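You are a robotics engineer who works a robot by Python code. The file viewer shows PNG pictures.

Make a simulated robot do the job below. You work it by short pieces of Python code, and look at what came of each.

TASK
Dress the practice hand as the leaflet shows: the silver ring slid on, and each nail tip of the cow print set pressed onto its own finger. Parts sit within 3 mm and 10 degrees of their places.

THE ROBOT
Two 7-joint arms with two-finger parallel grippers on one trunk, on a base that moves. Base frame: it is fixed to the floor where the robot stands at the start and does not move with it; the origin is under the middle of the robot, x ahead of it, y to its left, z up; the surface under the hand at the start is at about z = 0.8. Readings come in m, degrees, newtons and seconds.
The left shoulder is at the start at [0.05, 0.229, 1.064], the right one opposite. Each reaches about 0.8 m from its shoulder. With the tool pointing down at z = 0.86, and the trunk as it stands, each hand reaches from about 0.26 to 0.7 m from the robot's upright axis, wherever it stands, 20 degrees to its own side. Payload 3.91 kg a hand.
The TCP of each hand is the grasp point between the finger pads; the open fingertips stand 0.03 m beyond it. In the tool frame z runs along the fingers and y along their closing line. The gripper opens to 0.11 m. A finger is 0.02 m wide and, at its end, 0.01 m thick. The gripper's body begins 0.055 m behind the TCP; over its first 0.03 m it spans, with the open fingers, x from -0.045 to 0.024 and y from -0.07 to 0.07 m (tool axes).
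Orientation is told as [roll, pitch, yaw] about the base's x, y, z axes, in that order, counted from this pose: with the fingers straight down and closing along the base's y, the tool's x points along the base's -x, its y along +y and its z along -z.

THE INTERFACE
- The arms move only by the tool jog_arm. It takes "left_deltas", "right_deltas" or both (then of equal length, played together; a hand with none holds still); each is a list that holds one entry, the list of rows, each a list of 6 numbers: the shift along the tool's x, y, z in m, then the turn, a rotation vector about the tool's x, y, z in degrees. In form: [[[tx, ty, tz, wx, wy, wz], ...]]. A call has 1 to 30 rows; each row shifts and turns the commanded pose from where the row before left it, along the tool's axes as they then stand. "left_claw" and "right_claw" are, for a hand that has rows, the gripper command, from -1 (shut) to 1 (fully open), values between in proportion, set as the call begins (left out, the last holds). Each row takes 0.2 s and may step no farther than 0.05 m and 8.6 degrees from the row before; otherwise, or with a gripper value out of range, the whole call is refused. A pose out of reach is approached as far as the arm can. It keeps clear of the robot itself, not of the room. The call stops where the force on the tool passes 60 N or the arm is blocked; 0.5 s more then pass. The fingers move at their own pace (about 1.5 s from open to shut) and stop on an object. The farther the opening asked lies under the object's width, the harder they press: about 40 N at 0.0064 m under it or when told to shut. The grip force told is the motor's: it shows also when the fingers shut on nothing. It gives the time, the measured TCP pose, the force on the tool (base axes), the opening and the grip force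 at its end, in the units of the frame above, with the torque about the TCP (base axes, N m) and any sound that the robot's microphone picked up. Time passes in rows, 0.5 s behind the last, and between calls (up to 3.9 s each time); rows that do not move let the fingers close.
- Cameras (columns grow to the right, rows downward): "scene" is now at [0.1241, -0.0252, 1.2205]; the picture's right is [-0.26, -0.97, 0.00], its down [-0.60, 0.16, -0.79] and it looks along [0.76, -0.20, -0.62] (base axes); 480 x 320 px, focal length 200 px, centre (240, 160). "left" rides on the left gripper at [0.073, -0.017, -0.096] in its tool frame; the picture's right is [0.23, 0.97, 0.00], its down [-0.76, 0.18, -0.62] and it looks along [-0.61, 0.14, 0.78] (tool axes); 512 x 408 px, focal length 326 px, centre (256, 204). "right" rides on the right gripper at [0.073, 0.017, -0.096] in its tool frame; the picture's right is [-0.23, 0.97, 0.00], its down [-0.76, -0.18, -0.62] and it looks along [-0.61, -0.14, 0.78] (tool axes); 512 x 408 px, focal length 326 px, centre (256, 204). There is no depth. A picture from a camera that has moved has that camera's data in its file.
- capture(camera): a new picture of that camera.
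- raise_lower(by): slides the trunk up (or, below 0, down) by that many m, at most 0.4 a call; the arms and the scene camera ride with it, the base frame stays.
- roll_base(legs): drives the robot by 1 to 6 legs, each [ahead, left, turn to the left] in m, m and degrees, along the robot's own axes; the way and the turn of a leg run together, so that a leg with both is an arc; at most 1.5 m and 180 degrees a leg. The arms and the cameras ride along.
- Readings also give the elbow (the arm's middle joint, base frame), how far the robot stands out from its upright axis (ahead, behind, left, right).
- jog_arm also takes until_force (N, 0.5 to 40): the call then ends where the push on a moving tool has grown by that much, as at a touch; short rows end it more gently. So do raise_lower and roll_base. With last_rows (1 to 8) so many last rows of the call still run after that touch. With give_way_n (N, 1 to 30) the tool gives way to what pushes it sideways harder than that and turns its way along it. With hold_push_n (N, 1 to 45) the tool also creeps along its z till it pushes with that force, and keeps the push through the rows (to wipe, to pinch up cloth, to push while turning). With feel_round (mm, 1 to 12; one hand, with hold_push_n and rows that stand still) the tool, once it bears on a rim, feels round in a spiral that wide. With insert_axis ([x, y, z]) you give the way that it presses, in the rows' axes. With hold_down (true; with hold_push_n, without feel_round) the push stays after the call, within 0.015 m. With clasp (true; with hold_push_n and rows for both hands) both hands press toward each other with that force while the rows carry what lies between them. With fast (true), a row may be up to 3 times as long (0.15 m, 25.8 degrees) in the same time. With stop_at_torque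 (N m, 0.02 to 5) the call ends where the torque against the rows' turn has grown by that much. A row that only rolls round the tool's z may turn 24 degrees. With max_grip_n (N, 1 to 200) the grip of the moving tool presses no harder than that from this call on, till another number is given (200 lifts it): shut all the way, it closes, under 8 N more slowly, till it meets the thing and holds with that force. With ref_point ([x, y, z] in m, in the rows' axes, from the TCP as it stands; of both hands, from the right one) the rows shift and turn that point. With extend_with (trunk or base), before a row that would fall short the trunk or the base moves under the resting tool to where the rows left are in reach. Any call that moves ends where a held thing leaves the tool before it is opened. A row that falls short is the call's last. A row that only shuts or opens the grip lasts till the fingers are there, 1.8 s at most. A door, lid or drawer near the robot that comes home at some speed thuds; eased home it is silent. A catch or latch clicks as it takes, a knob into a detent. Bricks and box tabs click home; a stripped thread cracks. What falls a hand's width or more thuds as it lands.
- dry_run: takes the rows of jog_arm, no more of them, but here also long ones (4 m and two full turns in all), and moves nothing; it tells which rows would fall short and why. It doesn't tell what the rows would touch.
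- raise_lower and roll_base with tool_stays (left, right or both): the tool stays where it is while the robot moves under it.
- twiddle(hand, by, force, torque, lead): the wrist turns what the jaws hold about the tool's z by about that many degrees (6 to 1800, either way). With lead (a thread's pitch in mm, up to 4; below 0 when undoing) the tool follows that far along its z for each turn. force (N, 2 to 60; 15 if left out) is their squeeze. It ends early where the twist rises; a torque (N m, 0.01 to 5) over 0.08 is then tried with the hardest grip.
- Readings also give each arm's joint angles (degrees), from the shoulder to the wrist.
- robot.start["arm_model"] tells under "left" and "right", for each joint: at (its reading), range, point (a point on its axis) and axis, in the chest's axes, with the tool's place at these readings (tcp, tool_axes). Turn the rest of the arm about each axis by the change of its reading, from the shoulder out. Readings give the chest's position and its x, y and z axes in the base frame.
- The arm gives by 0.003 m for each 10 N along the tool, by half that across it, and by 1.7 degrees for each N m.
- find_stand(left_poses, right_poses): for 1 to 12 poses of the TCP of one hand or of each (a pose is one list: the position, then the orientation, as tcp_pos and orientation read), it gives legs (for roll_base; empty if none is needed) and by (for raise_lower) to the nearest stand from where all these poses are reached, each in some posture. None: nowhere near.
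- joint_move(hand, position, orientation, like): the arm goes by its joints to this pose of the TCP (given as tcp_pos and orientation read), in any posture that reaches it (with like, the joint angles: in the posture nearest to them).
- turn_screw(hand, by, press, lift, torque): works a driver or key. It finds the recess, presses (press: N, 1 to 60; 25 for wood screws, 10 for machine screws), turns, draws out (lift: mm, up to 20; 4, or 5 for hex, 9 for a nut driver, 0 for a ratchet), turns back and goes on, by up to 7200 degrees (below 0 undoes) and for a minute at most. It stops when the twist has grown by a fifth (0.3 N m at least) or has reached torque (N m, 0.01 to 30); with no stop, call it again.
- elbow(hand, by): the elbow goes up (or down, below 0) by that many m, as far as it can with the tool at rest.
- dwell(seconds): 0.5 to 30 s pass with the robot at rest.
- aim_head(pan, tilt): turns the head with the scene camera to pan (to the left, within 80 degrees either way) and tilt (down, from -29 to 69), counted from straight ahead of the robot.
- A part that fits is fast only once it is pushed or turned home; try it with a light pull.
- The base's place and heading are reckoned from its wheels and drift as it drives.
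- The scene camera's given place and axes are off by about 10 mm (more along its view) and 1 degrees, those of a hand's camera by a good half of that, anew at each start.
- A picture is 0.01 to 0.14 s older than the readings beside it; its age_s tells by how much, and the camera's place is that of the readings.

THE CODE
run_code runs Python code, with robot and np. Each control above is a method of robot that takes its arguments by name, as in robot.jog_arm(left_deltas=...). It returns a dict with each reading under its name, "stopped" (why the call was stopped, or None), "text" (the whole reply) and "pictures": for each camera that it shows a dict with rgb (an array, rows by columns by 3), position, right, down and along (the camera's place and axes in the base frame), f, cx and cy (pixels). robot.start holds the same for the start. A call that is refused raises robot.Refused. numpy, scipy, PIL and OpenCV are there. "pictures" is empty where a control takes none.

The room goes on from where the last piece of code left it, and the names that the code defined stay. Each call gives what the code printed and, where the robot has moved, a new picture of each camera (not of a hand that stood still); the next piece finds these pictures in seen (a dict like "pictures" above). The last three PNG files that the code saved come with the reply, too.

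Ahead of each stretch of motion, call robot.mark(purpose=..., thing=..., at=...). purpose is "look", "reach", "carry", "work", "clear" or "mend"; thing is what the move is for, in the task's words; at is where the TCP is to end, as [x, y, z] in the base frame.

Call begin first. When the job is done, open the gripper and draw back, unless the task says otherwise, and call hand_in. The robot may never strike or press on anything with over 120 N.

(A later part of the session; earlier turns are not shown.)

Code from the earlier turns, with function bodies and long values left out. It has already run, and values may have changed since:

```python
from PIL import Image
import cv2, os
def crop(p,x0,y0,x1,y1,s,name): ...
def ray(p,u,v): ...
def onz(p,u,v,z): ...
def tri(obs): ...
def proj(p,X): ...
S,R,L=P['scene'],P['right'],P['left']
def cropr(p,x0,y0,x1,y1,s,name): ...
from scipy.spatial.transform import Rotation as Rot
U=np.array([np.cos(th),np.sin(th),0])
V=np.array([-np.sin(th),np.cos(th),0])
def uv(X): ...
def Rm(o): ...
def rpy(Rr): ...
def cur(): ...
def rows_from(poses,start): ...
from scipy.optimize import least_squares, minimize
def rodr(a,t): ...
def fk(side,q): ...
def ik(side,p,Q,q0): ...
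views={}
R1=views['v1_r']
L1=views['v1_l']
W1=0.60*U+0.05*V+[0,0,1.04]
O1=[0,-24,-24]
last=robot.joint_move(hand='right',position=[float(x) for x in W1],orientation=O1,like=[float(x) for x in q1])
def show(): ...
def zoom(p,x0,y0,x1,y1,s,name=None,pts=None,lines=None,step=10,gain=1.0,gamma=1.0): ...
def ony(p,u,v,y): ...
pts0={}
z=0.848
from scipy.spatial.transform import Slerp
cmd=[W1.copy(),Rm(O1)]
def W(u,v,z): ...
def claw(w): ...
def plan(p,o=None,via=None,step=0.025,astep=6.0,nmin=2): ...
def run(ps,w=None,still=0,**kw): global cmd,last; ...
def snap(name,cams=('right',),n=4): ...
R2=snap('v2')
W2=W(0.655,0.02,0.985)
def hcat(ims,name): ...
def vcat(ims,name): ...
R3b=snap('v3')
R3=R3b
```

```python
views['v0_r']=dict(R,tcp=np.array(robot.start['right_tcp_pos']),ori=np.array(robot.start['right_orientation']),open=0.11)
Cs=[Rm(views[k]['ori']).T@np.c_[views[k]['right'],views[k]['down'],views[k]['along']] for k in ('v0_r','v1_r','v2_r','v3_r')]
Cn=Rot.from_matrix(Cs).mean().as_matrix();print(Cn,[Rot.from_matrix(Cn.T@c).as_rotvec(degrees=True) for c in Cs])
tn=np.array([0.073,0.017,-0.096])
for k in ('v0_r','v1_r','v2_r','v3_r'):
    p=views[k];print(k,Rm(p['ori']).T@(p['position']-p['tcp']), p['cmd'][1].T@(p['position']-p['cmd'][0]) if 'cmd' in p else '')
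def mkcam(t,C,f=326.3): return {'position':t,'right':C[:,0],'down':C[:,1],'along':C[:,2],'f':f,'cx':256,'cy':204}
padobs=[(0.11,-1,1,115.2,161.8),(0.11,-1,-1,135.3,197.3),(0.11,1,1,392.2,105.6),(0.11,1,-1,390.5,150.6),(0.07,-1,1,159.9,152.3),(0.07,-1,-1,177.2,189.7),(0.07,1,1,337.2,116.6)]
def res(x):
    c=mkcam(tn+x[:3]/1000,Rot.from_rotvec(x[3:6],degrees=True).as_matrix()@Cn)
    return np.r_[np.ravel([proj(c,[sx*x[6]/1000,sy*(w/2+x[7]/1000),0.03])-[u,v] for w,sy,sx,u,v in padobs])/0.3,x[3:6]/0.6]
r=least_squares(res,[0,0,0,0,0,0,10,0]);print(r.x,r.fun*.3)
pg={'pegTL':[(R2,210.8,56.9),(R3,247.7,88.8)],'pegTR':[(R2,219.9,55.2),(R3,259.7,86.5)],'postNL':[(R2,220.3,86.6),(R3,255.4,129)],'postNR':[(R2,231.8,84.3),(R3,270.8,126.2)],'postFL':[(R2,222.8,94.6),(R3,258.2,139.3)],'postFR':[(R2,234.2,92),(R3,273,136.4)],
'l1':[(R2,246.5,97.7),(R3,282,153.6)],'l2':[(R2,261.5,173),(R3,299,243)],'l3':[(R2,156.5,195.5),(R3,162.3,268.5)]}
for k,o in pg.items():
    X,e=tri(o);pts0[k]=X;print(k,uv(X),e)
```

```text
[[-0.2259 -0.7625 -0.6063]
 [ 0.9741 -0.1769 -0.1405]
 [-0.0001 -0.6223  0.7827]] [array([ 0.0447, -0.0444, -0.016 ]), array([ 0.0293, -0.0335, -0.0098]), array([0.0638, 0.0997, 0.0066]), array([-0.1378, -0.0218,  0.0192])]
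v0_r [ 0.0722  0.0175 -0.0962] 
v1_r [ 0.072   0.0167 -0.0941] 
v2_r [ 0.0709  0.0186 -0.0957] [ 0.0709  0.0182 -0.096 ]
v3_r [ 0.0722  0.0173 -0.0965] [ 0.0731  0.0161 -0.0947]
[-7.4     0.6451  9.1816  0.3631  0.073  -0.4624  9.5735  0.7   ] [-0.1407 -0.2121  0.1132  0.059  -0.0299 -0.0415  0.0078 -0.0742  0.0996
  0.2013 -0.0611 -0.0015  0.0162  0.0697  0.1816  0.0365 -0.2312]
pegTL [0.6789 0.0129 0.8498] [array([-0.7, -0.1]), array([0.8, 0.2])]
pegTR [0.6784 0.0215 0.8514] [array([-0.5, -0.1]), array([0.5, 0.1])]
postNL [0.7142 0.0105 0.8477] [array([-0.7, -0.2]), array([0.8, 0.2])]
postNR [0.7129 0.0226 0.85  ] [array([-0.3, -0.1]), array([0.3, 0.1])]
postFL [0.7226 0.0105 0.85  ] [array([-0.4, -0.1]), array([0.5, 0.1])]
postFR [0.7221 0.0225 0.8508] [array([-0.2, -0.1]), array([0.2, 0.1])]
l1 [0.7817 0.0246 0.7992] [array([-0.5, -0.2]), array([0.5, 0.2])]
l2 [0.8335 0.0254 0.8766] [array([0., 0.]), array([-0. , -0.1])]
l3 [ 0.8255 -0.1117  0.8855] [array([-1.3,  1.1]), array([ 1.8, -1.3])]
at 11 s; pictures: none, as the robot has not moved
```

```python
from scipy.sparse import lil_matrix
import scipy.sparse as sps, scipy.sparse.linalg as spl
mount=np.r_[r.x,0.]   # dt(mm) 3, drot 3, halfwidth, gap, df
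dpose={}
def prior_pose(p):
    C=np.c_[p['right'],p['down'],p['along']];Qc=Rot.from_matrix(C@Cn.T)
    Qs=[Qc.as_matrix(),Rm(p['ori'])];Q=Rot.from_matrix(Qs).mean().as_matrix()
    ts=[p['tcp'],p['position']-Q@tn];w=[1,1]
    if 'cmd' in p and not p.get('touch'): ts.append(p['cmd'][0]);w.append(2)
    return np.average(ts,axis=0,weights=w),Q
def toolpose(k,d=None):
    p=views[k]
    if 'pp' not in p: p['pp']=prior_pose(p)
    t,Q=p['pp'];d=dpose.get(k,np.zeros(6)) if d is None else d
    return t+d[:3]/1000,Rot.from_rotvec(d[3:],degrees=True).as_matrix()@Q
def tcam(m=None):
    m=mount if m is None else m
    return mkcam(tn+m[:3]/1000,Rot.from_rotvec(m[3:6],degrees=True).as_matrix()@Cn,326.3+m[8])
def cam(k,m=None,d=None):
    t,Q=toolpose(k,d);c=tcam(m)
    o=mkcam(t+Q@c['position'],Q@np.c_[c['right'],c['down'],c['along']],c['f']);o['rgb']=views[k]['rgb'];return o
obs={}  # name -> {view:(u,v,sigma)}
X3={}
def addobs(n,k,u,v,s=0.4): obs.setdefault(n,{})[k]=(u,v,s)
def BA(iters=8,verbose=True):
    global mount
    names=[n for n in obs if len(obs[n])>=2];ks=sorted({k for n in names for k in obs[n]})
    for n in names:
        if n not in X3: X3[n]=tri([(cam(k),u,v) for k,(u,v,s) in obs[n].items()])[0]
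    X=np.array([X3[n] for n in names]);D=np.array([dpose.get(k,np.zeros(6)) for k in ks]);m=mount.copy()
    per={k:(np.array([i for i,n in enumerate(names) if k in obs[n]]),np.array([obs[n][k] for n in names if k in obs[n]])) for k in ks}
    nP=9+6*len(ks)+3*len(names);o3=9+6*len(ks)
    def padres(m):
        c=tcam(m);return np.r_[np.ravel([proj(c,[sx*m[6]/1000,sy*(w/2+m[7]/1000),0.03])-[u,v] for w,sy,sx,u,v in padobs])/0.3,m[3:6]/0.6,m[8]/FS]
    for it in range(iters):
        rs=[];I=[];J=[];Vv=[];row=0;errs={}
        def put(r_,c_,v_): I.append(np.broadcast_to(r_,np.shape(v_)).ravel());J.append(np.broadcast_to(c_,np.shape(v_)).ravel());Vv.append(np.ravel(v_))
        for j,k in enumerate(ks):
            idx,o=per[k];c=cam(k,m,D[j]);p0=proj(c,X[idx]);e=p0-o[:,:2];errs[k]=e
            w=1/o[:,2]/np.sqrt(1+(np.linalg.norm(e,axis=1)/o[:,2]/(2 if it>2 else 10))**2);w=w[:,None]
            rr=row+np.arange(2*len(idx)).reshape(-1,2);rs.append((e*w).ravel());row+=2*len(idx)
            for a in range(9): put(rr,a,(proj(cam(k,m+np.eye(9)[a]*1e-3,D[j]),X[idx])-p0)*1e3*w)
            for a in range(6): put(rr,9+6*j+a,(proj(cam(k,m,D[j]+np.eye(6)[a]*1e-3),X[idx])-p0)*1e3*w)
            for a in range(3): put(rr,(o3+3*idx+a)[:,None],(proj(c,X[idx]+np.eye(3)[a]*1e-6)-p0)*1e3*w)
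            sg=np.array([3,3,.7,.1,.1,.5]) if k=='v0_r' else np.array([.6,.6,.6,.1,.1,.1])*(1.3 if views[k].get('touch') else 1)
            put(row+np.arange(6),9+6*j+np.arange(6),1/sg);rs.append(D[j]/sg);row+=6
        r0=padres(m)
        for a in range(9): put(row+np.arange(len(r0)),a,(padres(m+np.eye(9)[a]*1e-3)-r0)*1e3)
        rs.append(r0);row+=len(r0)
        A=sps.csr_matrix((np.concatenate(Vv),(np.concatenate(I),np.concatenate(J))),shape=(row,nP));rv=np.concatenate(rs)
        dx=spl.spsolve((A.T@A+1e-5*sps.eye(nP)).tocsc(),-A.T@rv)
        m+=dx[:9];D+=dx[9:o3].reshape(-1,6);X+=dx[o3:].reshape(-1,3)/1000
    mount=m
    for j,k in enumerate(ks): dpose[k]=D[j]
    for i,n in enumerate(names): X3[n]=X[i]
    if verbose:
        print('mount',m)
        for k in (ks if verbose is True else verbose): print(k,len(errs[k]),'med %.2f'%np.median(np.linalg.norm(errs[k],axis=1)),np.round(dpose[k],2))
FS=0.3
for n,o in pg.items():
    addobs(n,'v2_r',*o[0][1:],0.4 if n[0]=='p' else 1);addobs(n,'v3_r',*o[1][1:],0.4 if n[0]=='p' else 1)
addobs('l1','v0_r',277.3,262,.7);addobs('l1','v1_r',208.5,232.8,.7);addobs('l2','v1_r',200.7,295.3,.7);addobs('l3','v1_r',98.3,285.7,.7)
addobs('matFR','v0_r',205.5,230.5,1);addobs('matFR','v2_r',134.5,92,1);addobs('matFR','v3_r',151.5,143,1)
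BA()
for n in X3: print(n,uv(X3[n]))
def gmask(k):
    c=tcam();w=views[k]['open']/2;m=np.full((408,512),255,np.uint8)
    cv2.fillConvexPoly(m,np.array([[0,322],[512,255],[512,408],[0,408]]),0)
    for s in (-1,1):
        for (y1,z0,z1,xx) in [(0.014,0.032,-0.06,0.012),(0.022,0.008,-0.06,0.012),(0.028,-0.035,-0.06,0.014)]:
            q=proj(c,np.array([[x,s*y,z] for x in (-xx,xx) for y in (w-0.001,w+y1) for z in (z0,z1)]))
            cv2.fillConvexPoly(m,cv2.convexHull(q.astype(np.int32)),0)
    if views[k].get('held'):
        q=proj(c,np.array([[x,y,z] for x in (-.022,.026) for y in (-.014,.014) for z in (0.012,0.042)]));cv2.fillConvexPoly(m,cv2.convexHull(q.astype(np.int32)),0)
    return m
def ortho(k,O,e1,e2,n1,n2,res,interp=cv2.INTER_CUBIC):
    c=cam(k);g1,g2=np.meshgrid(np.arange(n1),np.arange(n2));Pw=O+res*(g1.ravel()[:,None]*e1+g2.ravel()[:,None]*e2)
    q=(proj(c,Pw)-0.5);q[(Pw-c['position'])@c['along']<0.02]=-50;q=q.astype(np.float32).reshape(n2,n1,2)
    return cv2.remap(c['rgb'],q[...,0],q[...,1],interp),cv2.remap(gmask(k),q[...,0],q[...,1],cv2.INTER_NEAREST)
def automatch(tag,ref,ks,O,e1,e2,n1,n2,res,h=14,sr=10,maxn=150,thr=0.85,region=None,ql=0.02,sig=0.25):
    def prep(k):
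        a,m=ortho(k,O,e1,e2,n1,n2,res);g=np.log(cv2.cvtColor(a,cv2.COLOR_RGB2GRAY).astype(np.float32)+20)
        return cv2.GaussianBlur(g,(0,0),1.0),cv2.erode(m,np.ones((2*h+5,2*h+5),np.uint8),borderValue=0)
    g0,m0=prep(ref)
    if region is not None: m0=m0&region
    fs=cv2.goodFeaturesToTrack(g0,maxn,ql,h,mask=m0,blockSize=9)
    if fs is None: return
    c0=cam(ref)
    for k in ks:
        if k==ref: continue
        g,m=prep(k);c=cam(k);cnt=0
        for i,(x,y) in enumerate(fs[:,0].astype(int)):
            if min(x,y)<h+sr or x>=n1-h-sr or y>=n2-h-sr or not m[y,x]: continue
            T=g0[y-h:y+h+1,x-h:x+h+1];M=cv2.matchTemplate(g[y-h-sr:y+h+sr+1,x-h-sr:x+h+sr+1],T,cv2.TM_CCOEFF_NORMED)
            _,mx,_,(a,b)=cv2.minMaxLoc(M)
            if mx<thr or min(a,b)==0 or max(a,b)==2*sr: continue
            N=M[b-1:b+2,a-1:a+2].astype(float);gr=np.array([N[1,2]-N[1,0],N[2,1]-N[0,1]])/2;hxy=(N[2,2]+N[0,0]-N[0,2]-N[2,0])/4
            H=np.array([[N[1,2]+N[1,0]-2*N[1,1],hxy],[hxy,N[2,1]+N[0,1]-2*N[1,1]]]);ev=np.linalg.eigvalsh(-H)
            if ev[0]<0.15*ev[1] or ev[0]<0.004: continue
            d=-np.linalg.solve(H,gr)+[a-sr,b-sr]
            if not m[int(round(y+d[1])),int(round(x+d[0]))]: continue
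            n='%s_%s_%d_%d'%(tag,ref,x,y)
            addobs(n,ref,*proj(c0,O+res*(x*e1+y*e2)),sig);addobs(n,k,*proj(c,O+res*((x+d[0])*e1+(y+d[1])*e2)),sig);cnt+=1
        print(tag,ref,k,cnt,end='; ')
    print()
def dropobs(pre):
    for n in [n for n in obs if n.startswith(pre)]: obs.pop(n);X3.pop(n,None)
up=X3['l2']-X3['l1'];up-=V*(up@V);up/=np.linalg.norm(up);LO=X3['l1']+0.28*V+0.3*up
ks=['v0_r','v1_r','v2_r','v3_r']
automatch('lf','v2_r',ks,LO,-V,-up,900,640,0.0005,sr=16)
BA()
for n in pg: print(n,uv(X3[n]))
print(uv(X3['matFR']))
```

```text
mount [-7.5884  0.3848  9.1402  0.278   0.1509 -0.507   9.561   0.6595  0.0148]
v0_r 2 med 0.44 [-0.36 -0.68 -0.   -0.01  0.01  0.04]
v1_r 3 med 0.23 [-0.06  0.12 -0.16  0.03  0.02  0.01]
v2_r 10 med 0.17 [ 0.13 -0.    0.15 -0.01 -0.02 -0.01]
v3_r 10 med 0.15 [-0.06 -0.09  0.01 -0.   -0.01  0.01]
pegTL [0.6794 0.0142 0.8562]
pegTR [0.6789 0.0223 0.8576]
postNL [0.7105 0.0126 0.8571]
postNR [0.7095 0.0239 0.8588]
postFL [0.7177 0.0129 0.86  ]
postFR [0.7174 0.0239 0.8603]
l1 [0.7712 0.0258 0.814 ]
l2 [0.8086 0.0285 0.8927]
l3 [ 0.8207 -0.1035  0.8889]
matFR [ 0.7339 -0.0901  0.8087]
lf v2_r v0_r 13; lf v2_r v1_r 55; lf v2_r v3_r 39; 
mount [-7.713   0.377   8.9969  0.2706  0.2266 -0.5061  9.5595  0.6823  0.0125]
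v0_r 15 med 0.05 [-0.83 -1.13  0.09 -0.01 -0.    0.05]
v1_r 58 med 0.03 [-0.1  -0.05 -0.21  0.01  0.04 -0.01]
v2_r 70 med 0.03 [ 0.24  0.09  0.07 -0.01 -0.01  0.  ]
v3_r 49 med 0.03 [-0.11  0.    0.07  0.02 -0.02 -0.  ]
pegTL [0.6794 0.0143 0.8558]
pegTR [0.6789 0.0224 0.8572]
postNL [0.7107 0.0126 0.8564]
postNR [0.7097 0.024  0.8582]
postFL [0.7179 0.0129 0.8593]
postFR [0.7177 0.024  0.8596]
l1 [0.7725 0.0257 0.812 ]
l2 [0.8121 0.0283 0.8898]
l3 [ 0.8228 -0.1046  0.8871]
[ 0.7346 -0.0907  0.8071]
at 11 s; pictures: none, as the robot has not moved
```

```python
W3=W(0.682,0.0183,0.925)
robot.mark(purpose="reach",thing="silver ring",at=[float(x) for x in W3])
run(plan(W3,[0,0,-23],step=0.02),w=0.042,still=1)
R4=snap('v4')
up=X3['l2']-X3['l1'];up-=V*(up@V);up/=np.linalg.norm(up)
def fitplane(Pp):
    Pp=np.array(Pp);k=np.ones(len(Pp),bool)
    for i in range(6):
        c=Pp[k].mean(0);n=np.linalg.svd(Pp[k]-c)[2][2];d=(Pp-c)@n;k=np.abs(d)<2.5*np.std(d[k])
    return c,n*np.sign(n[2]),np.std(d[k])
lc,ln,sd=fitplane([X3[n] for n in X3 if n.startswith('lf') and len(obs[n])>=2 and 'v1_r' in obs[n]]);print(uv(lc),uv(ln),sd)
le1=np.cross([0,0,1],ln);le1/=np.linalg.norm(le1);le2=np.cross(le1,ln);print(uv(le1),uv(le2))
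l1=X3['l1']-ln*((X3['l1']-lc)@ln);LO=l1-0.28*le1-0.3*le2
dropobs('lf');ks=['v0_r','v1_r','v2_r','v3_r','v4_r']
automatch('lf','v2_r',ks,LO,le1,le2,900,640,0.0005,sr=10)
BA()
hcat([zoom(R,272,225,304,266,14,step=5),zoom(R1,190,190,222,231,14,step=5)],'a.png');
```

```text
t 12.2 stop None pos [0.6314, -0.2586, 0.9245] ori [-0.1, 0.0, -23.1] F [0.5, 0.1, -0.6] T [-0.01, -0.01, 0.01] open 0.0419 0.0 q [108.7, 46.3, -112.4, 72.2, -75.3, 86.0, -134.0] chest [0.0808, 0.0853, 1.0649]
  > right joints allow a turn about the tool's z of: [310.0, -30.0]
cmd [ 0.6314 -0.2585  0.925 ] [  0.   0. -23.] err mm [ 0.0126 -0.1259 -0.5   ]
cam spread [0. 0. 0.] 13.671030879799837
[0.7925 0.0355 0.8465] [-0.8634 -0.0513  0.5018] 0.0002173788444902413
[ 0.0594 -0.9982  0.    ] [-0.501  -0.0298 -0.865 ]
lf v2_r v0_r 14; lf v2_r v1_r 59; lf v2_r v3_r 41; lf v2_r v4_r 7; 
mount [-7.7206  0.5063  9.0286  0.3154  0.2235 -0.4837  9.559   0.6821  0.0077]
v0_r 16 med 0.06 [-0.9  -1.08  0.08 -0.01  0.    0.04]
v1_r 62 med 0.04 [-0.12 -0.07 -0.24  0.02  0.04 -0.02]
v2_r 74 med 0.03 [ 0.24  0.04  0.09 -0.02 -0.01  0.  ]
v3_r 51 med 0.03 [-0.19 -0.07  0.15  0.01 -0.02 -0.01]
v4_r 7 med 0.03 [ 0.11  0.15 -0.06 -0.    0.    0.02]
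at 12 s; pictures: scene, right, a.png
```

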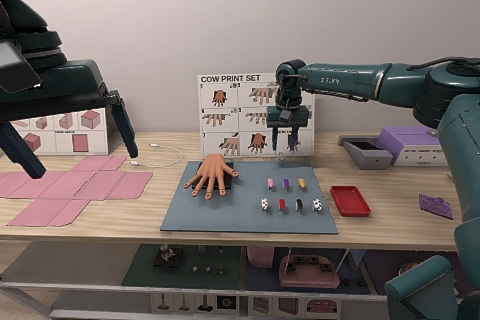

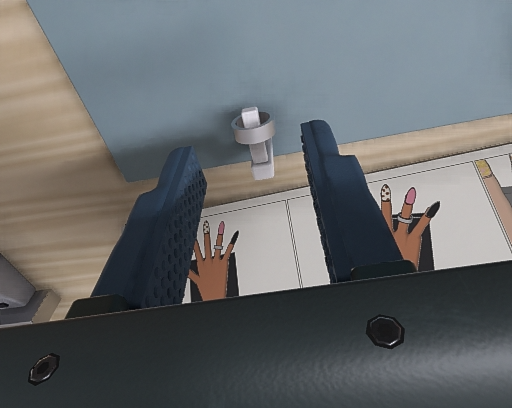

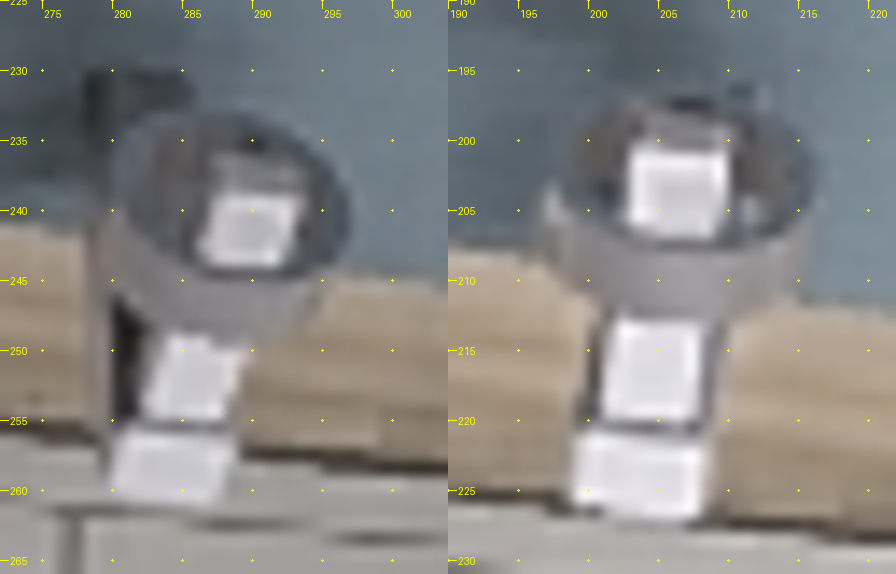

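```python
R4=snap('v4',n=6)
zoom(R4,222,100,286,184,13,'a.png',step=5)
hcat([zoom(R4,160,138,215,195,10,gamma=.6,step=5),zoom(R4,290,112,345,175,10,gamma=.6,step=5)],'b.png');
```

```text
cam spread [0. 0. 0.] 8.00796249489379
at 12 s; pictures: a.png, b.png
```

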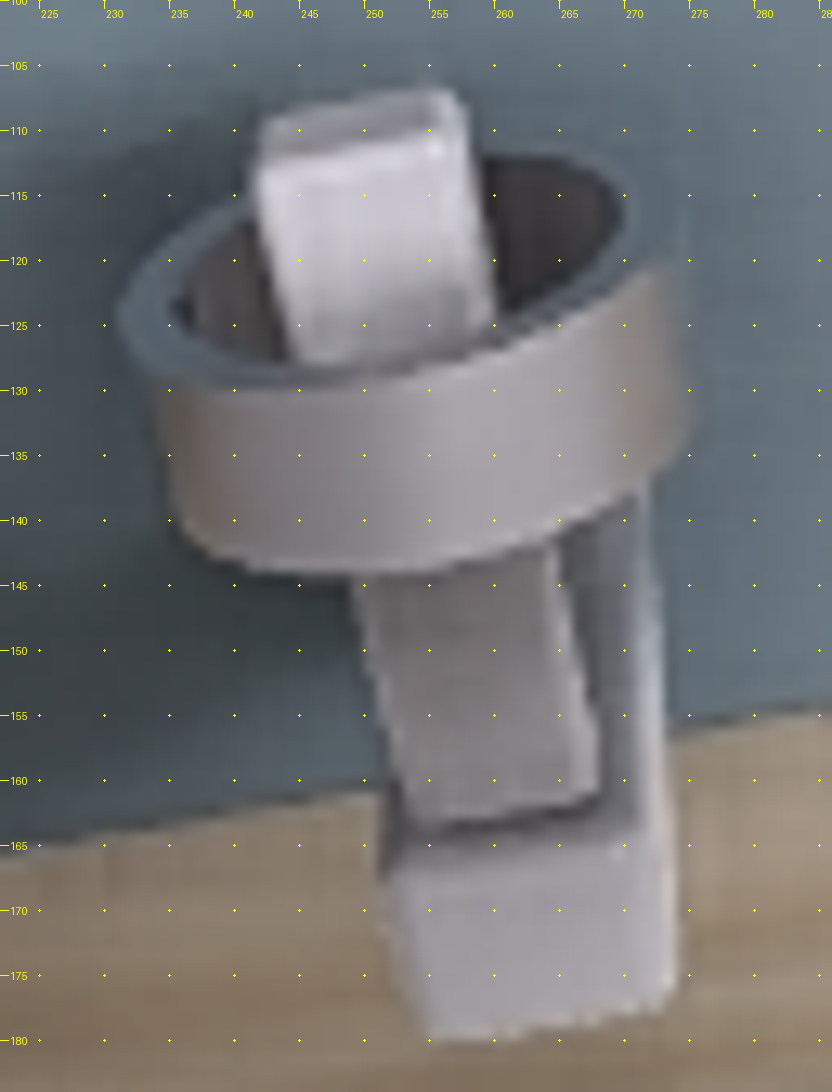

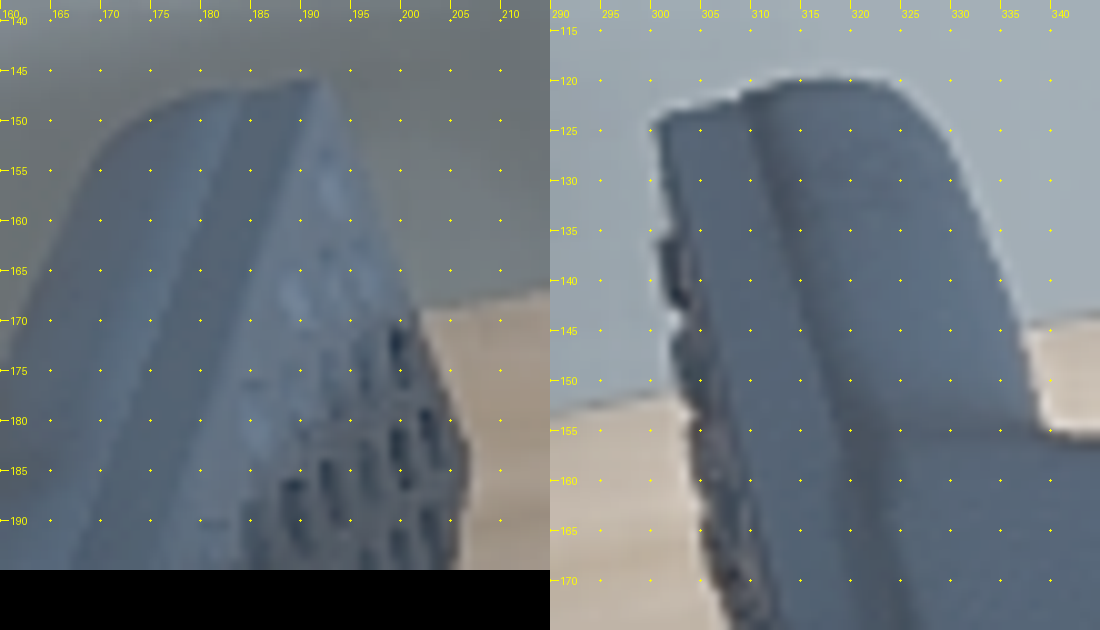

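```python
padobs+=[(0.042,-1,1,192.6,145.6),(0.042,-1,-1,207.3,184),(0.042,1,1,300.1,123.9)]
for n,k,u,v in [('pegTL','v4_r',241.2,112.6),('pegTR','v4_r',257.9,110),('postFL','v4_r',254.5,180.6),('postFR','v4_r',274.3,177.2),('pegTL','v1_r',202.8,200.3),('pegTR','v1_r',210.1,200.8),('postFL','v1_r',198.7,226.7),('postFR','v1_r',208.2,227.6),('pegTL','v0_r',287,238.6),('pegTR','v0_r',293.6,239),('postFL','v0_r',279.6,260.3),('postFR','v0_r',288,261)]: addobs(n,k,u,v,.3)
BA()
for n in pg: print(n,uv(X3[n]),[np.round(proj(cam(k),X3[n])-o[:2],1) for k,o in obs[n].items()])
redge={'v4_r':{'fo':[(231,124),(233,119.8),(237,116.5),(235,129),(240,130),(245,130),(250,129.6),(255,128.8),(260,127.4),(265,125.4),(270,122.7),(273,120.3),(274.3,116)],'fi':[(235.2,123.5),(238,119.5),(241,117.3),(238,126.7),(243,127.8),(260,112),(265,112.2),(269,114.3),(269.9,116.5),(268,119.8),(262,123.8)],'bo':[(236,140.5),(240,143),(245,144),(250,144),(255,143.7),(260,142.5),(265,140.7),(270,138),(274,134.5)]},
'v3_r':{'fo':[(239.1,96.5),(241,92.5),(243,100.8),(250,101.8),(255,101.2),(260,99.9),(265,97.9),(270,94.4)],'fi':[(243,95.7),(245,91.5),(246,99.2),(263,85.8),(267,87),(268.5,90),(266,94.2),(262,96.8)],'bo':[(243.3,109.3),(247,111.6),(252,112.3),(258,111.7),(265,109.4),(270,106.3),(272.8,102.5)]},
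'v2_r':{'fo':[(205,61),(207,55.5),(208,65.4),(215,67),(220,66),(225,63.6),(229,60),(220,48.7),(214,50.3)],'fi':[(207.8,61),(221,50.8),(226,52),(228,55.5),(226.5,60)],'bo':[(209.5,72),(213,74.3),(217,74.8),(222,74),(227,71.8),(231,68)]},
'v1_r':{'fo':[(206,207.8),(202,207),(211,207.3),(214.5,205.5),(216.3,202.5)],'bo':[(205,212.7),(208,212.7),(202,212.1)]},
'v0_r':{'fo':[(289,245),(293,244.7),(297,240.5),(289,233),(293,235)],'bo':[(287,249.2),(283,247.5)]}}
def circ(c,a,rad,n=180):
    e1=np.cross(a,[0,0,1]);e1/=np.linalg.norm(e1);e2=np.cross(a,e1);t=np.linspace(0,2*np.pi,n)[:,None];return c+rad*(np.cos(t)*e1+np.sin(t)*e2)
def dirv(yaw,pit=0): y,p=np.radians([yaw,pit]);return np.array([np.cos(y)*np.cos(p),np.sin(y)*np.cos(p),np.sin(p)])
def pdist(poly,q):
    a=poly[:-1];d=poly[1:]-a;t=np.clip(((q-a)*d).sum(1)/((d*d).sum(1)+1e-12),0,1);e=q-a-d*t[:,None];D=np.linalg.norm(e,axis=1);i=D.argmin();return D[i]*np.sign(d[i,0]*e[i,1]-d[i,1]*e[i,0])
def ringcurves(x):
    c=x[:3]/1000;a=dirv(x[3],x[4]);Ro,ri,w=x[5:8]/1000
    return {'fo':circ(c-a*w/2,a,Ro),'fi':circ(c-a*w/2,a,ri),'bo':circ(c+a*w/2,a,Ro)}
def res(x):
    cv=ringcurves(x);o=[]
    for k,E in redge.items():
        c=cam(k)
        for n,qs in E.items():
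            pl=proj(c,cv[n]);o+=[pdist(pl,np.array(q)) for q in qs]
    return np.array(o)
r=least_squares(res,np.r_[W(0.689,0.0183,0.852)*1000,-23,0,12,10,7],loss='soft_l1',f_scale=.3,diff_step=None);ringx=r.x
print(uv(r.x[:3]),r.x[3:],np.std(r.fun),np.sqrt(np.diag(np.linalg.inv(r.jac.T@r.jac)))*np.std(r.fun))
hcat([zoom(R4,222,100,286,160,10,lines=[proj(cam('v4_r'),c) for c in ringcurves(ringx).values()]),zoom(R1,190,190,222,231,14,lines=[proj(cam('v1_r'),c) for c in ringcurves(ringx).values()])],'a.png')
O9=l1+le1*0.035-le2*0.08
ims=[ortho(k,O9,le1,le2,700,800,0.0001)[0] for k in ('v3_r','v4_r')]
hcat([zoom(i,0,0,700,800,1,step=50) for i in ims],'b.png');
```

```text
mount [-7.7353  0.5117  9.0551  0.3179  0.2125 -0.4854  9.5676  0.6687  0.0121]
v0_r 20 med 0.05 [-0.67 -0.65  0.16 -0.    0.02 -0.05]
v1_r 66 med 0.04 [-0.11 -0.06 -0.27  0.02  0.04 -0.02]
v2_r 74 med 0.03 [ 0.19 -0.01  0.06 -0.02 -0.02  0.01]
v3_r 51 med 0.03 [-0.22 -0.11  0.16  0.02 -0.03 -0.  ]
v4_r 11 med 0.06 [ 0.16  0.2  -0.07 -0.02  0.    0.01]
pegTL [0.679  0.014  0.8566] [array([-0.3,  0.1]), array([-0.2, -0. ]), array([0. , 0.2]), array([ 0.3, -0.1]), array([ 0.6, -0.3])]
pegTR [0.6797 0.0222 0.8555] [array([ 0.3, -0.6]), array([ 0.1, -0.2]), array([-0.2,  0.1]), array([0.1, 0.4]), array([0., 0.])]
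postNL [0.7107 0.0124 0.8566] [array([-0.2, -0. ]), array([0.2, 0.1])]
postNR [0.7097 0.0238 0.8584] [array([0.1, 0. ]), array([-0.1, -0. ])]
postFL [0.7174 0.0127 0.8603] [array([-0.1,  0.3]), array([-0.1,  0.1]), array([ 0.2, -0.2]), array([-0.1, -0.3]), array([-0.1,  0.2])]
postFR [0.7178 0.0238 0.8597] [array([0.2, 0.1]), array([-0.1, -0. ]), array([ 0.2, -0.2]), array([-0.4,  0. ]), array([-0.5,  0.5])]
l1 [0.7725 0.0254 0.8122] [array([-0.5, -0. ]), array([-0.2,  0.5]), array([ 0.1, -0.3]), array([0.4, 0.2])]
l2 [0.8121 0.0281 0.89  ] [array([-0.2, -0.2]), array([0.1, 0.5]), array([ 0.1, -0.2])]
l3 [ 0.8227 -0.1049  0.8873] [array([-0.5,  0.1]), array([0.4, 0. ]), array([ 0., -0.])]
[691.3563  17.7712 848.0767] [-24.023    0.2823  11.6304   9.2194   7.9877] 0.25980690540147405 [0.1263 0.1005 0.2834 0.3454 0.3357 0.0746 0.0684 0.0679]
at 12 s; pictures: a.png, b.png
```

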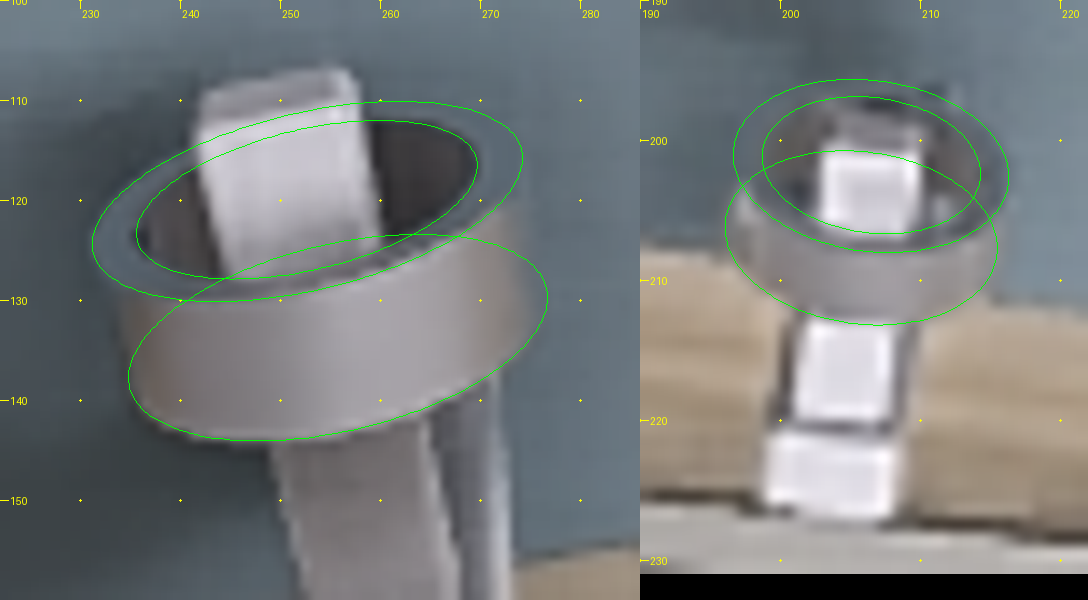

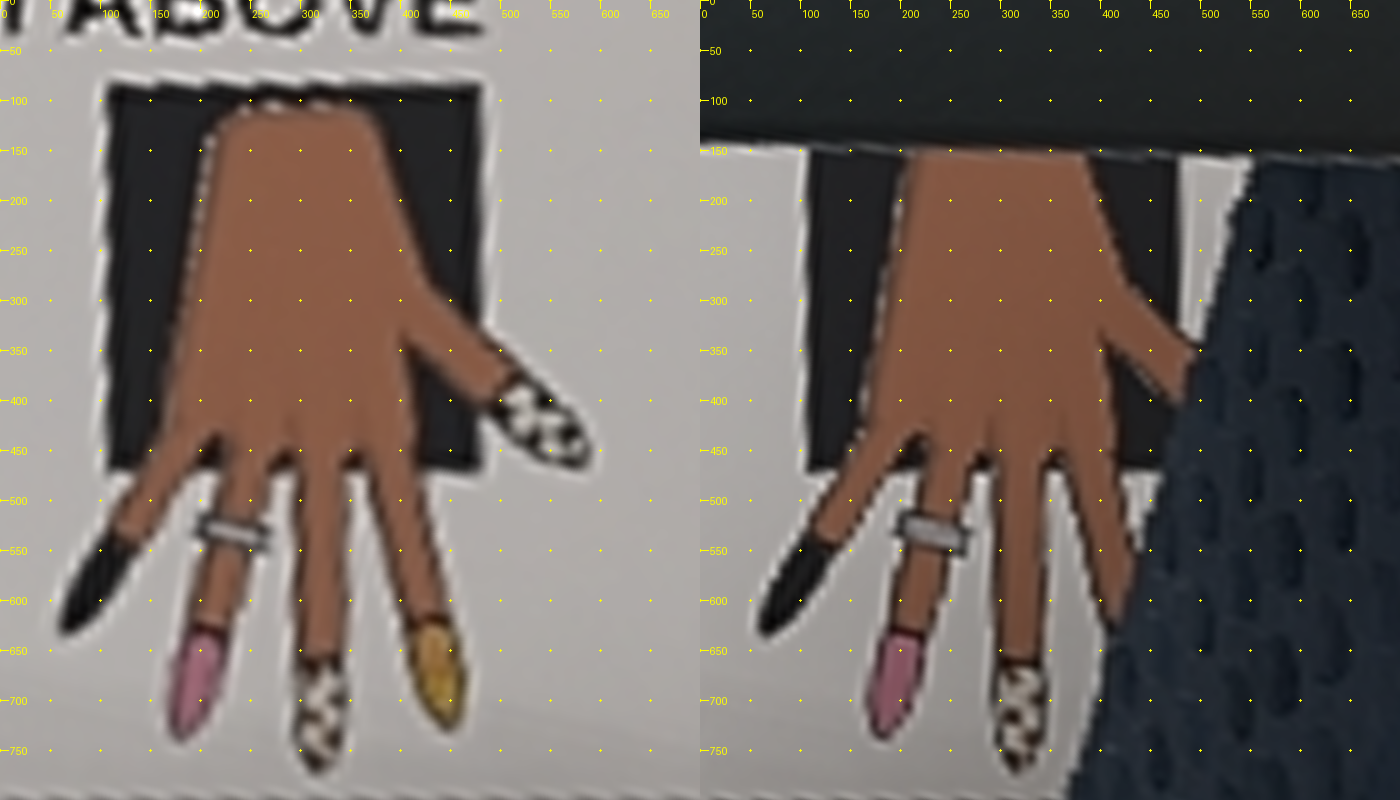

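```python
def off(k):
    t,Q=toolpose(k);return views[k]['cmd'][0]-t
print(off('v4_r')*1000,rpy(toolpose('v4_r')[1]),rpy(toolpose('v3_r')[1]),rpy(toolpose('v2_r')[1]))
Qg=Rm([0,0,-23.8]);G=ringx[:3]/1000-Qg@np.array([-0.0081,0,0.027])+0.5*off('v4_r')
robot.mark(purpose="reach",thing="silver ring",at=[float(x) for x in G])
run(plan(G,Qg,step=0.012),w=0.032,still=1)
R5=snap('v5')
zoom(R5,180,110,330,230,8,'a.png',lines=[proj(cam('v5_r'),c) for c in ringcurves(ringx).values()],gamma=.8);
```

```text
[-0.8945 -0.2359  0.6797] [ -0.1476  -0.0161 -23.1087] [  0.0149  -8.1877 -23.8226] [  0.1247 -24.1005 -23.9551]
t 13.6 stop None pos [0.6313, -0.2576, 0.8757] ori [-0.2, 0.1, -23.6] F [0.1, 0.4, 0.2] T [0.01, 0.01, 0.02] open 0.0319 0.1 q [104.6, 46.6, -114.8, 73.2, -76.3, 79.9, -133.1] chest [0.0808, 0.0852, 1.0653]
  > right joints allow a turn about the tool's z of: [310.0, -40.0]
cmd [ 0.6319 -0.2596  0.8754] [  0.    0.  -23.8] err mm [-0.5762  1.9829  0.2834]
cam spread [0. 0. 0.] 6.2684062882965685
at 14 s; pictures: scene, right, a.png
```

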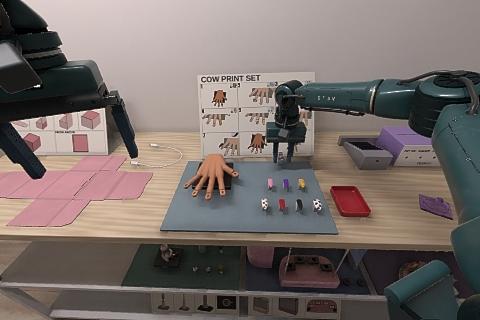

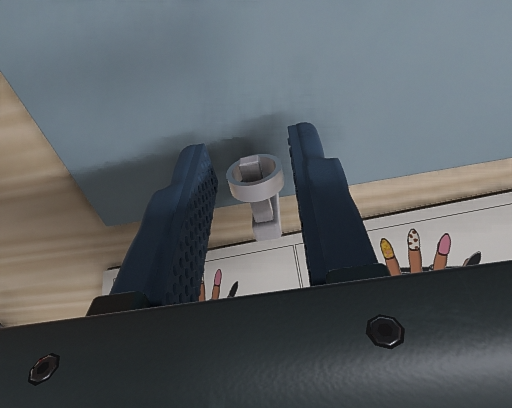

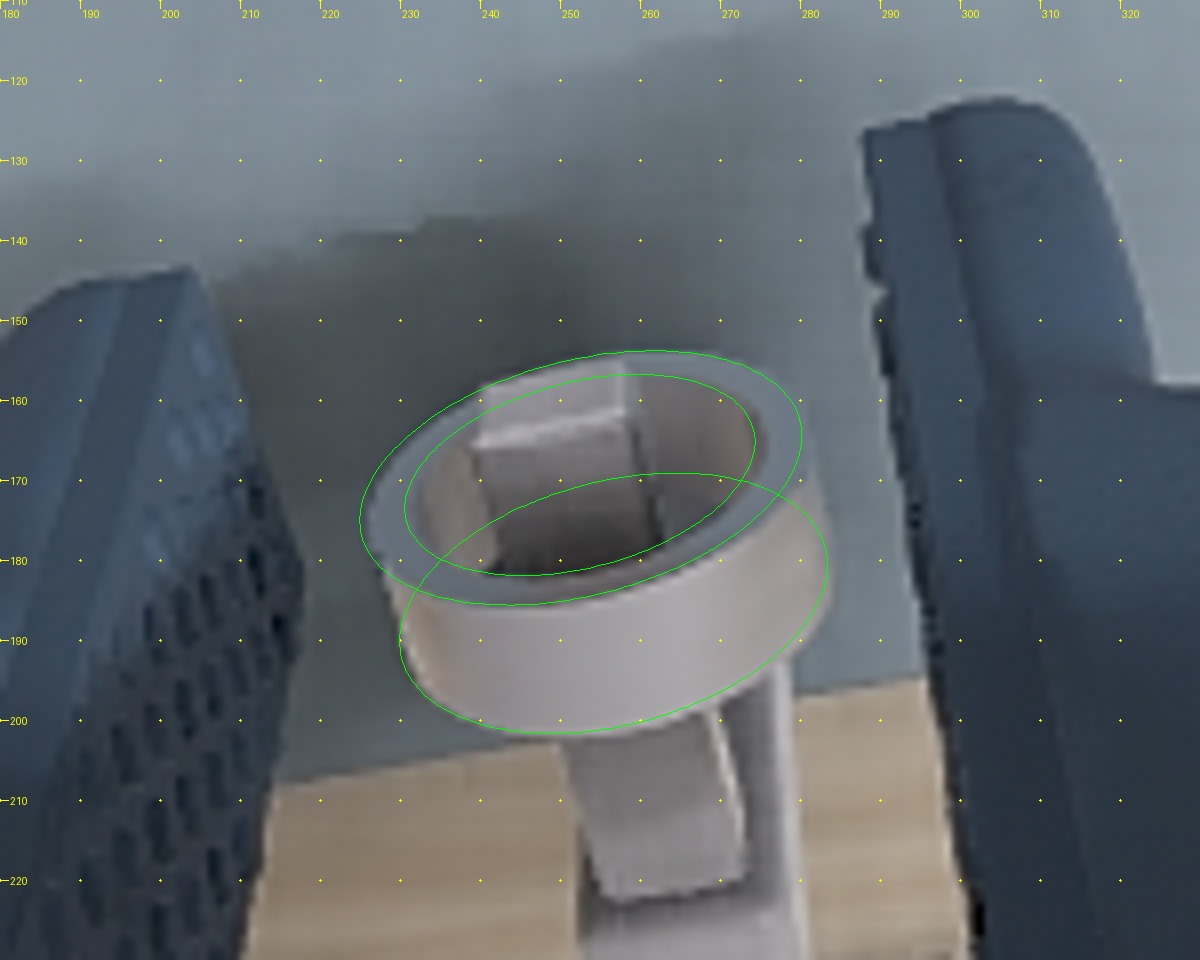

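```python
t,Q=toolpose('v5_r');print(Q.T@(ringx[:3]/1000-t)*1000)
robot.mark(purpose="reach",thing="silver ring",at=[float(x) for x in G])
run([],w=0.0,still=1,max_grip_n=20)
R6=snap('v6')
zoom(R6,180,110,330,230,8,'a.png',lines=[proj(cam('v5_r'),c) for c in ringcurves(ringx).values()],gamma=.8);
```

```text
[-8.5059 -0.3491 27.3837]
t 14.3 stop None pos [0.6314, -0.2576, 0.8757] ori [-0.2, 0.1, -23.6] F [0.7, 0.1, -0.6] T [-0.02, 0.02, 0.0] open 0.0229 16.9 q [104.6, 46.6, -114.8, 73.2, -76.3, 79.9, -133.1] chest [0.0808, 0.0852, 1.0653]
  > left_mean force: [0.16, -0.18, -0.27]
  > right_mean force: [-0.09, 0.11, 0.15]
  > right joints allow a turn about the tool's z of: [310.0, -40.0]
cmd [ 0.6319 -0.2596  0.8754] [  0.    0.  -23.8] err mm [-0.4762  1.9829  0.2834]
cam spread [0. 0. 0.] 8.777299070669935
at 14 s; pictures: scene, right, a.png
```

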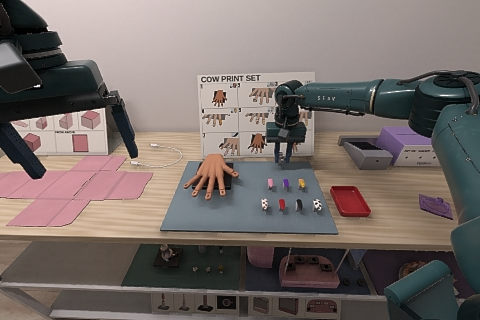

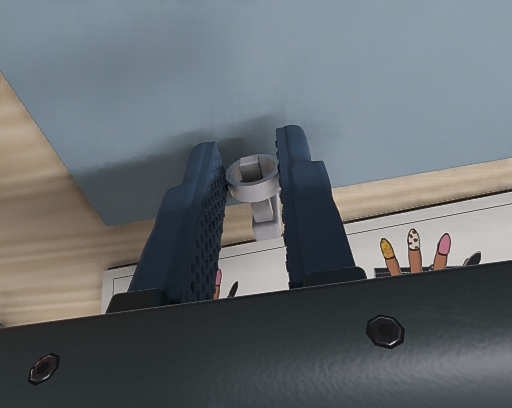

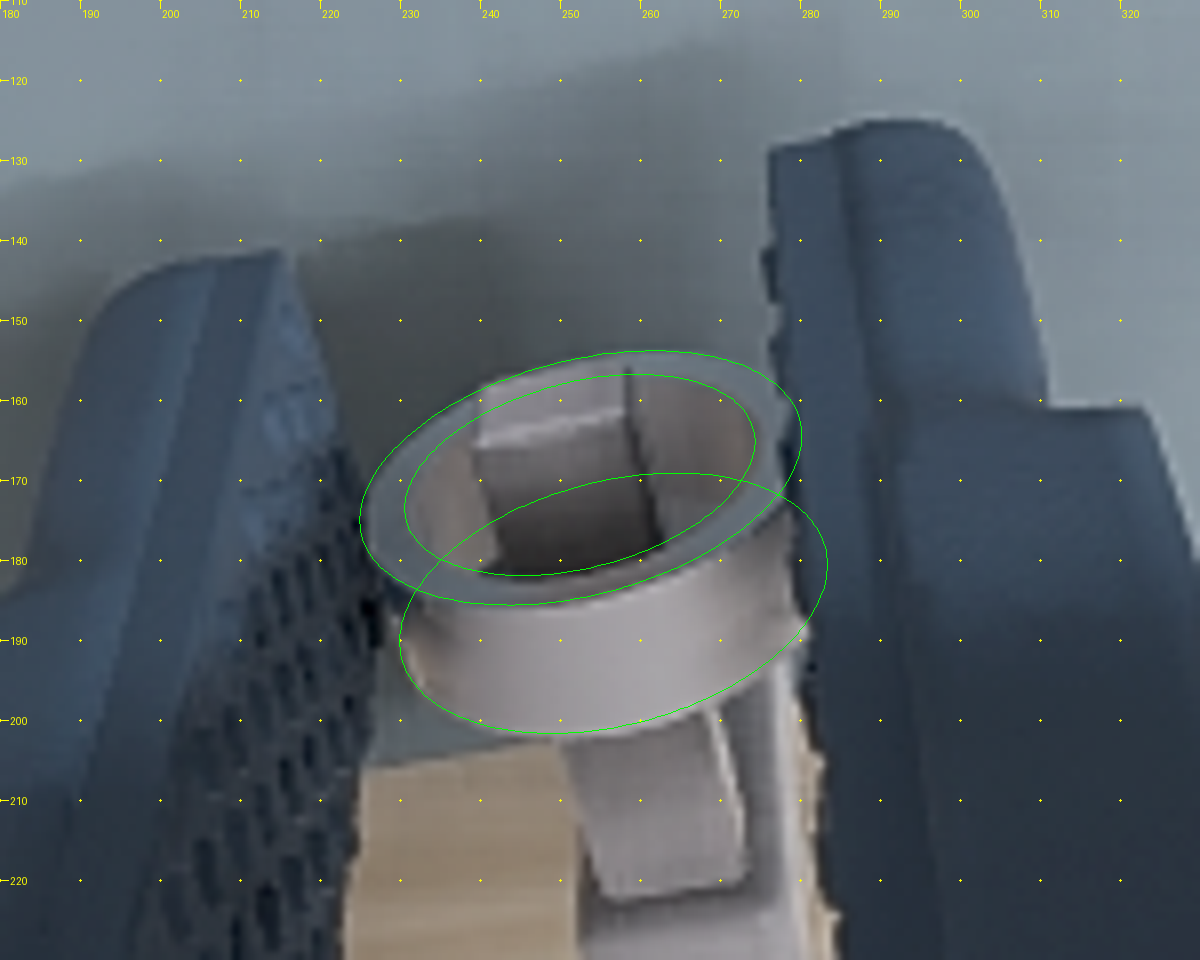

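```python
def chain(*segs):
    global cmd
    c0=[cmd[0].copy(),cmd[1].copy()];ps=[]
    for s in segs:
        q=plan(**s);ps+=q;cmd=[q[-1][0],q[-1][1]]
    cmd=c0;return ps
g=cmd[0].copy()
A=g-0.004*U+[0,0,0.0025];B=g-0.026*U+[0,0,0.003];Cw=W(0.565,0.125,0.965)
ps=[(A,cmd[1]),((A+B)/2,cmd[1]),(B,cmd[1])]
c0=cmd;cmd=[B,cmd[1]];ps+=plan(Cw,[0,0,-24],via=[B-0.04*U+[0,0,0.05]],step=0.022);cmd=c0
n=len(ps);s=np.arange(n+1)/n;s=np.diff(3*s**2-2*s**3)
lrows=[[float(0.04*x),float(0.13*x),0,0,0,0] for x in s]
print(robot.dry_run(right_deltas=[rows_from(ps,cmd)],left_deltas=[lrows])['text'])
robot.mark(purpose="carry",thing="silver ring",at=[float(x) for x in Cw])
run(ps,left_deltas=[lrows])
print(last['left_tcp_pos'])
R7=snap('v7');R7['held']=True
```

```text
every row is in reach
t 17.0 stop None pos [0.5677, -0.1131, 0.9642] ori [0.2, 0.0, -24.1] F [0.4, 0.0, -0.2] T [0.01, 0.01, 0.04] open 0.0229 19.7 q [116.2, 39.9, -110.5, 93.6, -70.3, 85.9, -106.3] chest [0.0808, 0.0852, 1.0645]
  > left joints allow a turn about the tool's z of: [50.0, -310.0]
  > right joints allow a turn about the tool's z of: [290.0, -60.0]
cmd [ 0.5674 -0.1136  0.965 ] [  0.   0. -24.] err mm [ 0.3046  0.5331 -0.8   ]
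[0.4471, 0.303, 1.0956]
cam spread [0. 0. 0.] 2.8246272467320264
at 17 s; pictures: scene, right, left
```

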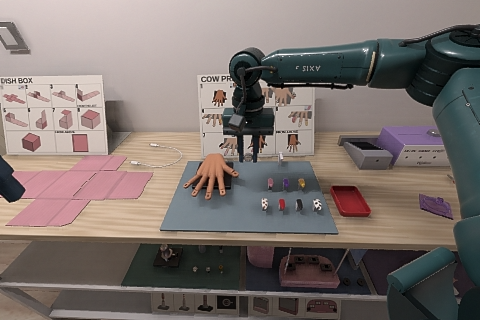

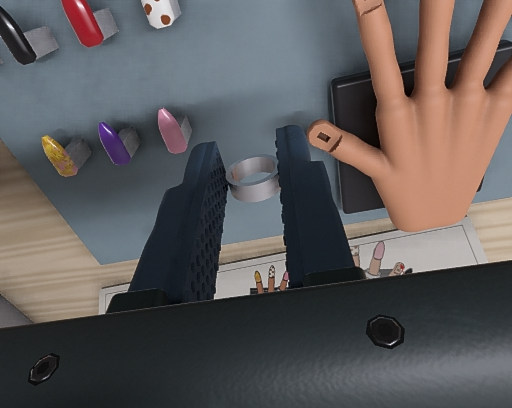

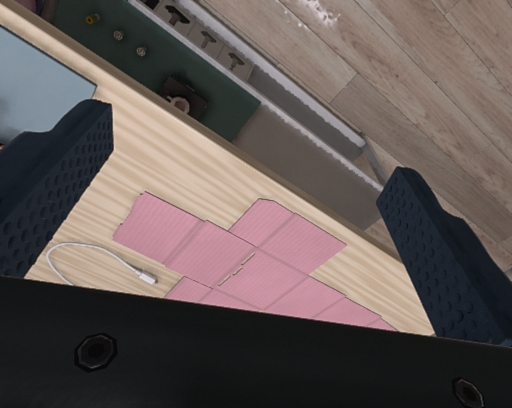

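```python
Cw=W(0.505,0.185,0.94)
robot.mark(purpose="carry",thing="silver ring",at=[float(x) for x in Cw])
run(plan(Cw,[0,0,-28],step=0.025))
R8=snap('v8');R8['held']=True
zoom(R7,300,110,360,165,14,'a.png',step=5)
```

```text
t 18.2 stop None pos [0.5358, -0.0328, 0.9406] ori [0.0, -0.1, -28.1] F [-0.9, 0.0, 0.3] T [0.03, 0.02, 0.03] open 0.0229 19.3 q [114.8, 31.1, -110.2, 99.3, -70.2, 80.4, -89.1] chest [0.0809, 0.0852, 1.065]
  > right joints allow a turn about the tool's z of: [280.0, -80.0]
cmd [ 0.5367 -0.0345  0.94  ] [  0.   0. -28.] err mm [-0.9105  1.7228  0.6   ]
cam spread [0. 0. 0.] 6.928136488970588
at 18 s; pictures: scene, right, a.png
```

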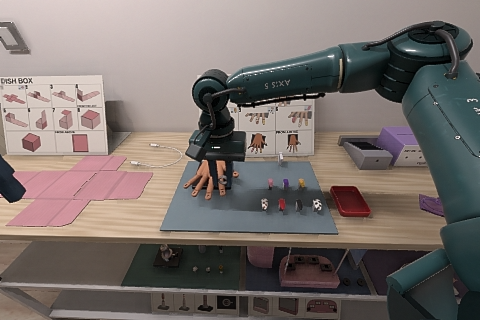

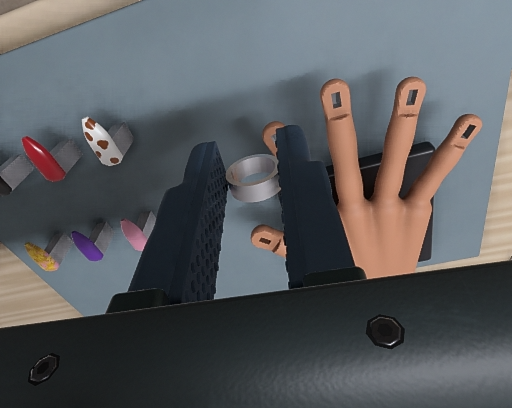

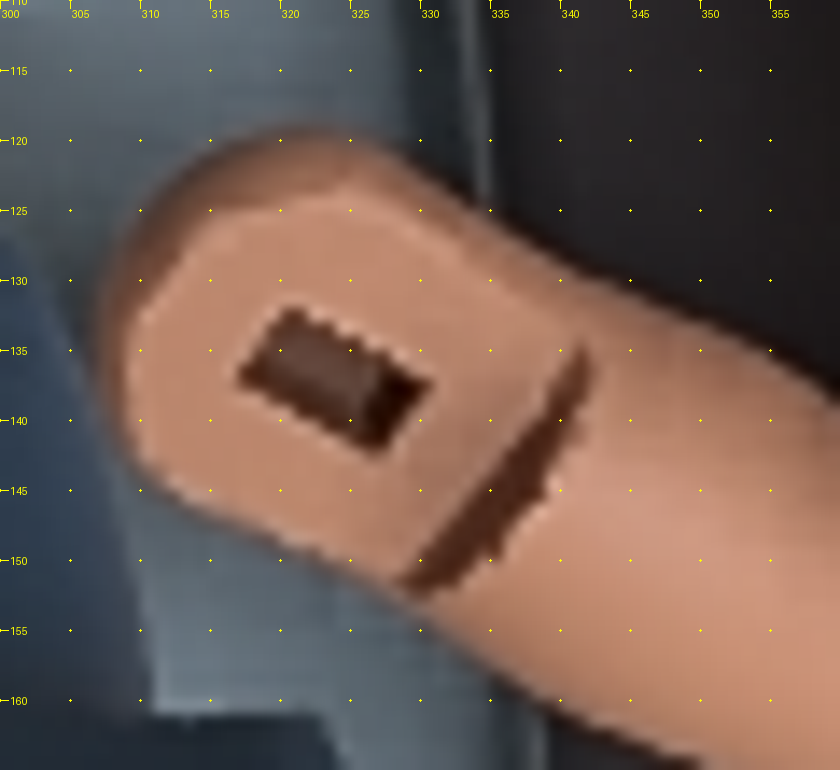

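```python
X,e=tri([(cam('v8_r'),413,97.5),(cam('v1_r'),484.3,117)]);print(uv(X),e)
X2,e=tri([(cam('v8_r'),336.5,100),(cam('v1_r'),453.5,99.3)]);print(uv(X2),e)
d=dirv(-38)
Cw=X-0.036*d;Cw[2]=0.915
robot.mark(purpose="carry",thing="silver ring",at=[float(x) for x in Cw])
run(plan(Cw,[0,0,-38],step=0.025))
R9=snap('v9');R9['held']=True
zoom(R8,310,70,490,160,8,'a.png',step=5)
```

```text
[0.5253 0.268  0.8563] [array([-0., -0.]), array([0., 0.])]
[0.5151 0.2292 0.8567] [array([0.2, 0.4]), array([ 0. , -0.3])]
t 19.5 stop None pos [0.5614, 0.0564, 0.9156] ori [0.0, -0.2, -38.0] F [-0.2, 1.0, -0.7] T [-0.01, -0.07, 0.03] open 0.0229 19.6 q [110.2, 14.3, -110.2, 85.2, -69.1, 77.6, -76.8] chest [0.0808, 0.0837, 1.0644]
  > right joints allow a turn about the tool's z of: [270.0, -90.0]
cmd [0.5604 0.0554 0.915 ] [  0.   0. -38.] err mm [0.9654 1.0217 0.6   ]
cam spread [0. 0. 0.] 6.923475477430555
at 19 s; pictures: scene, right, a.png
```

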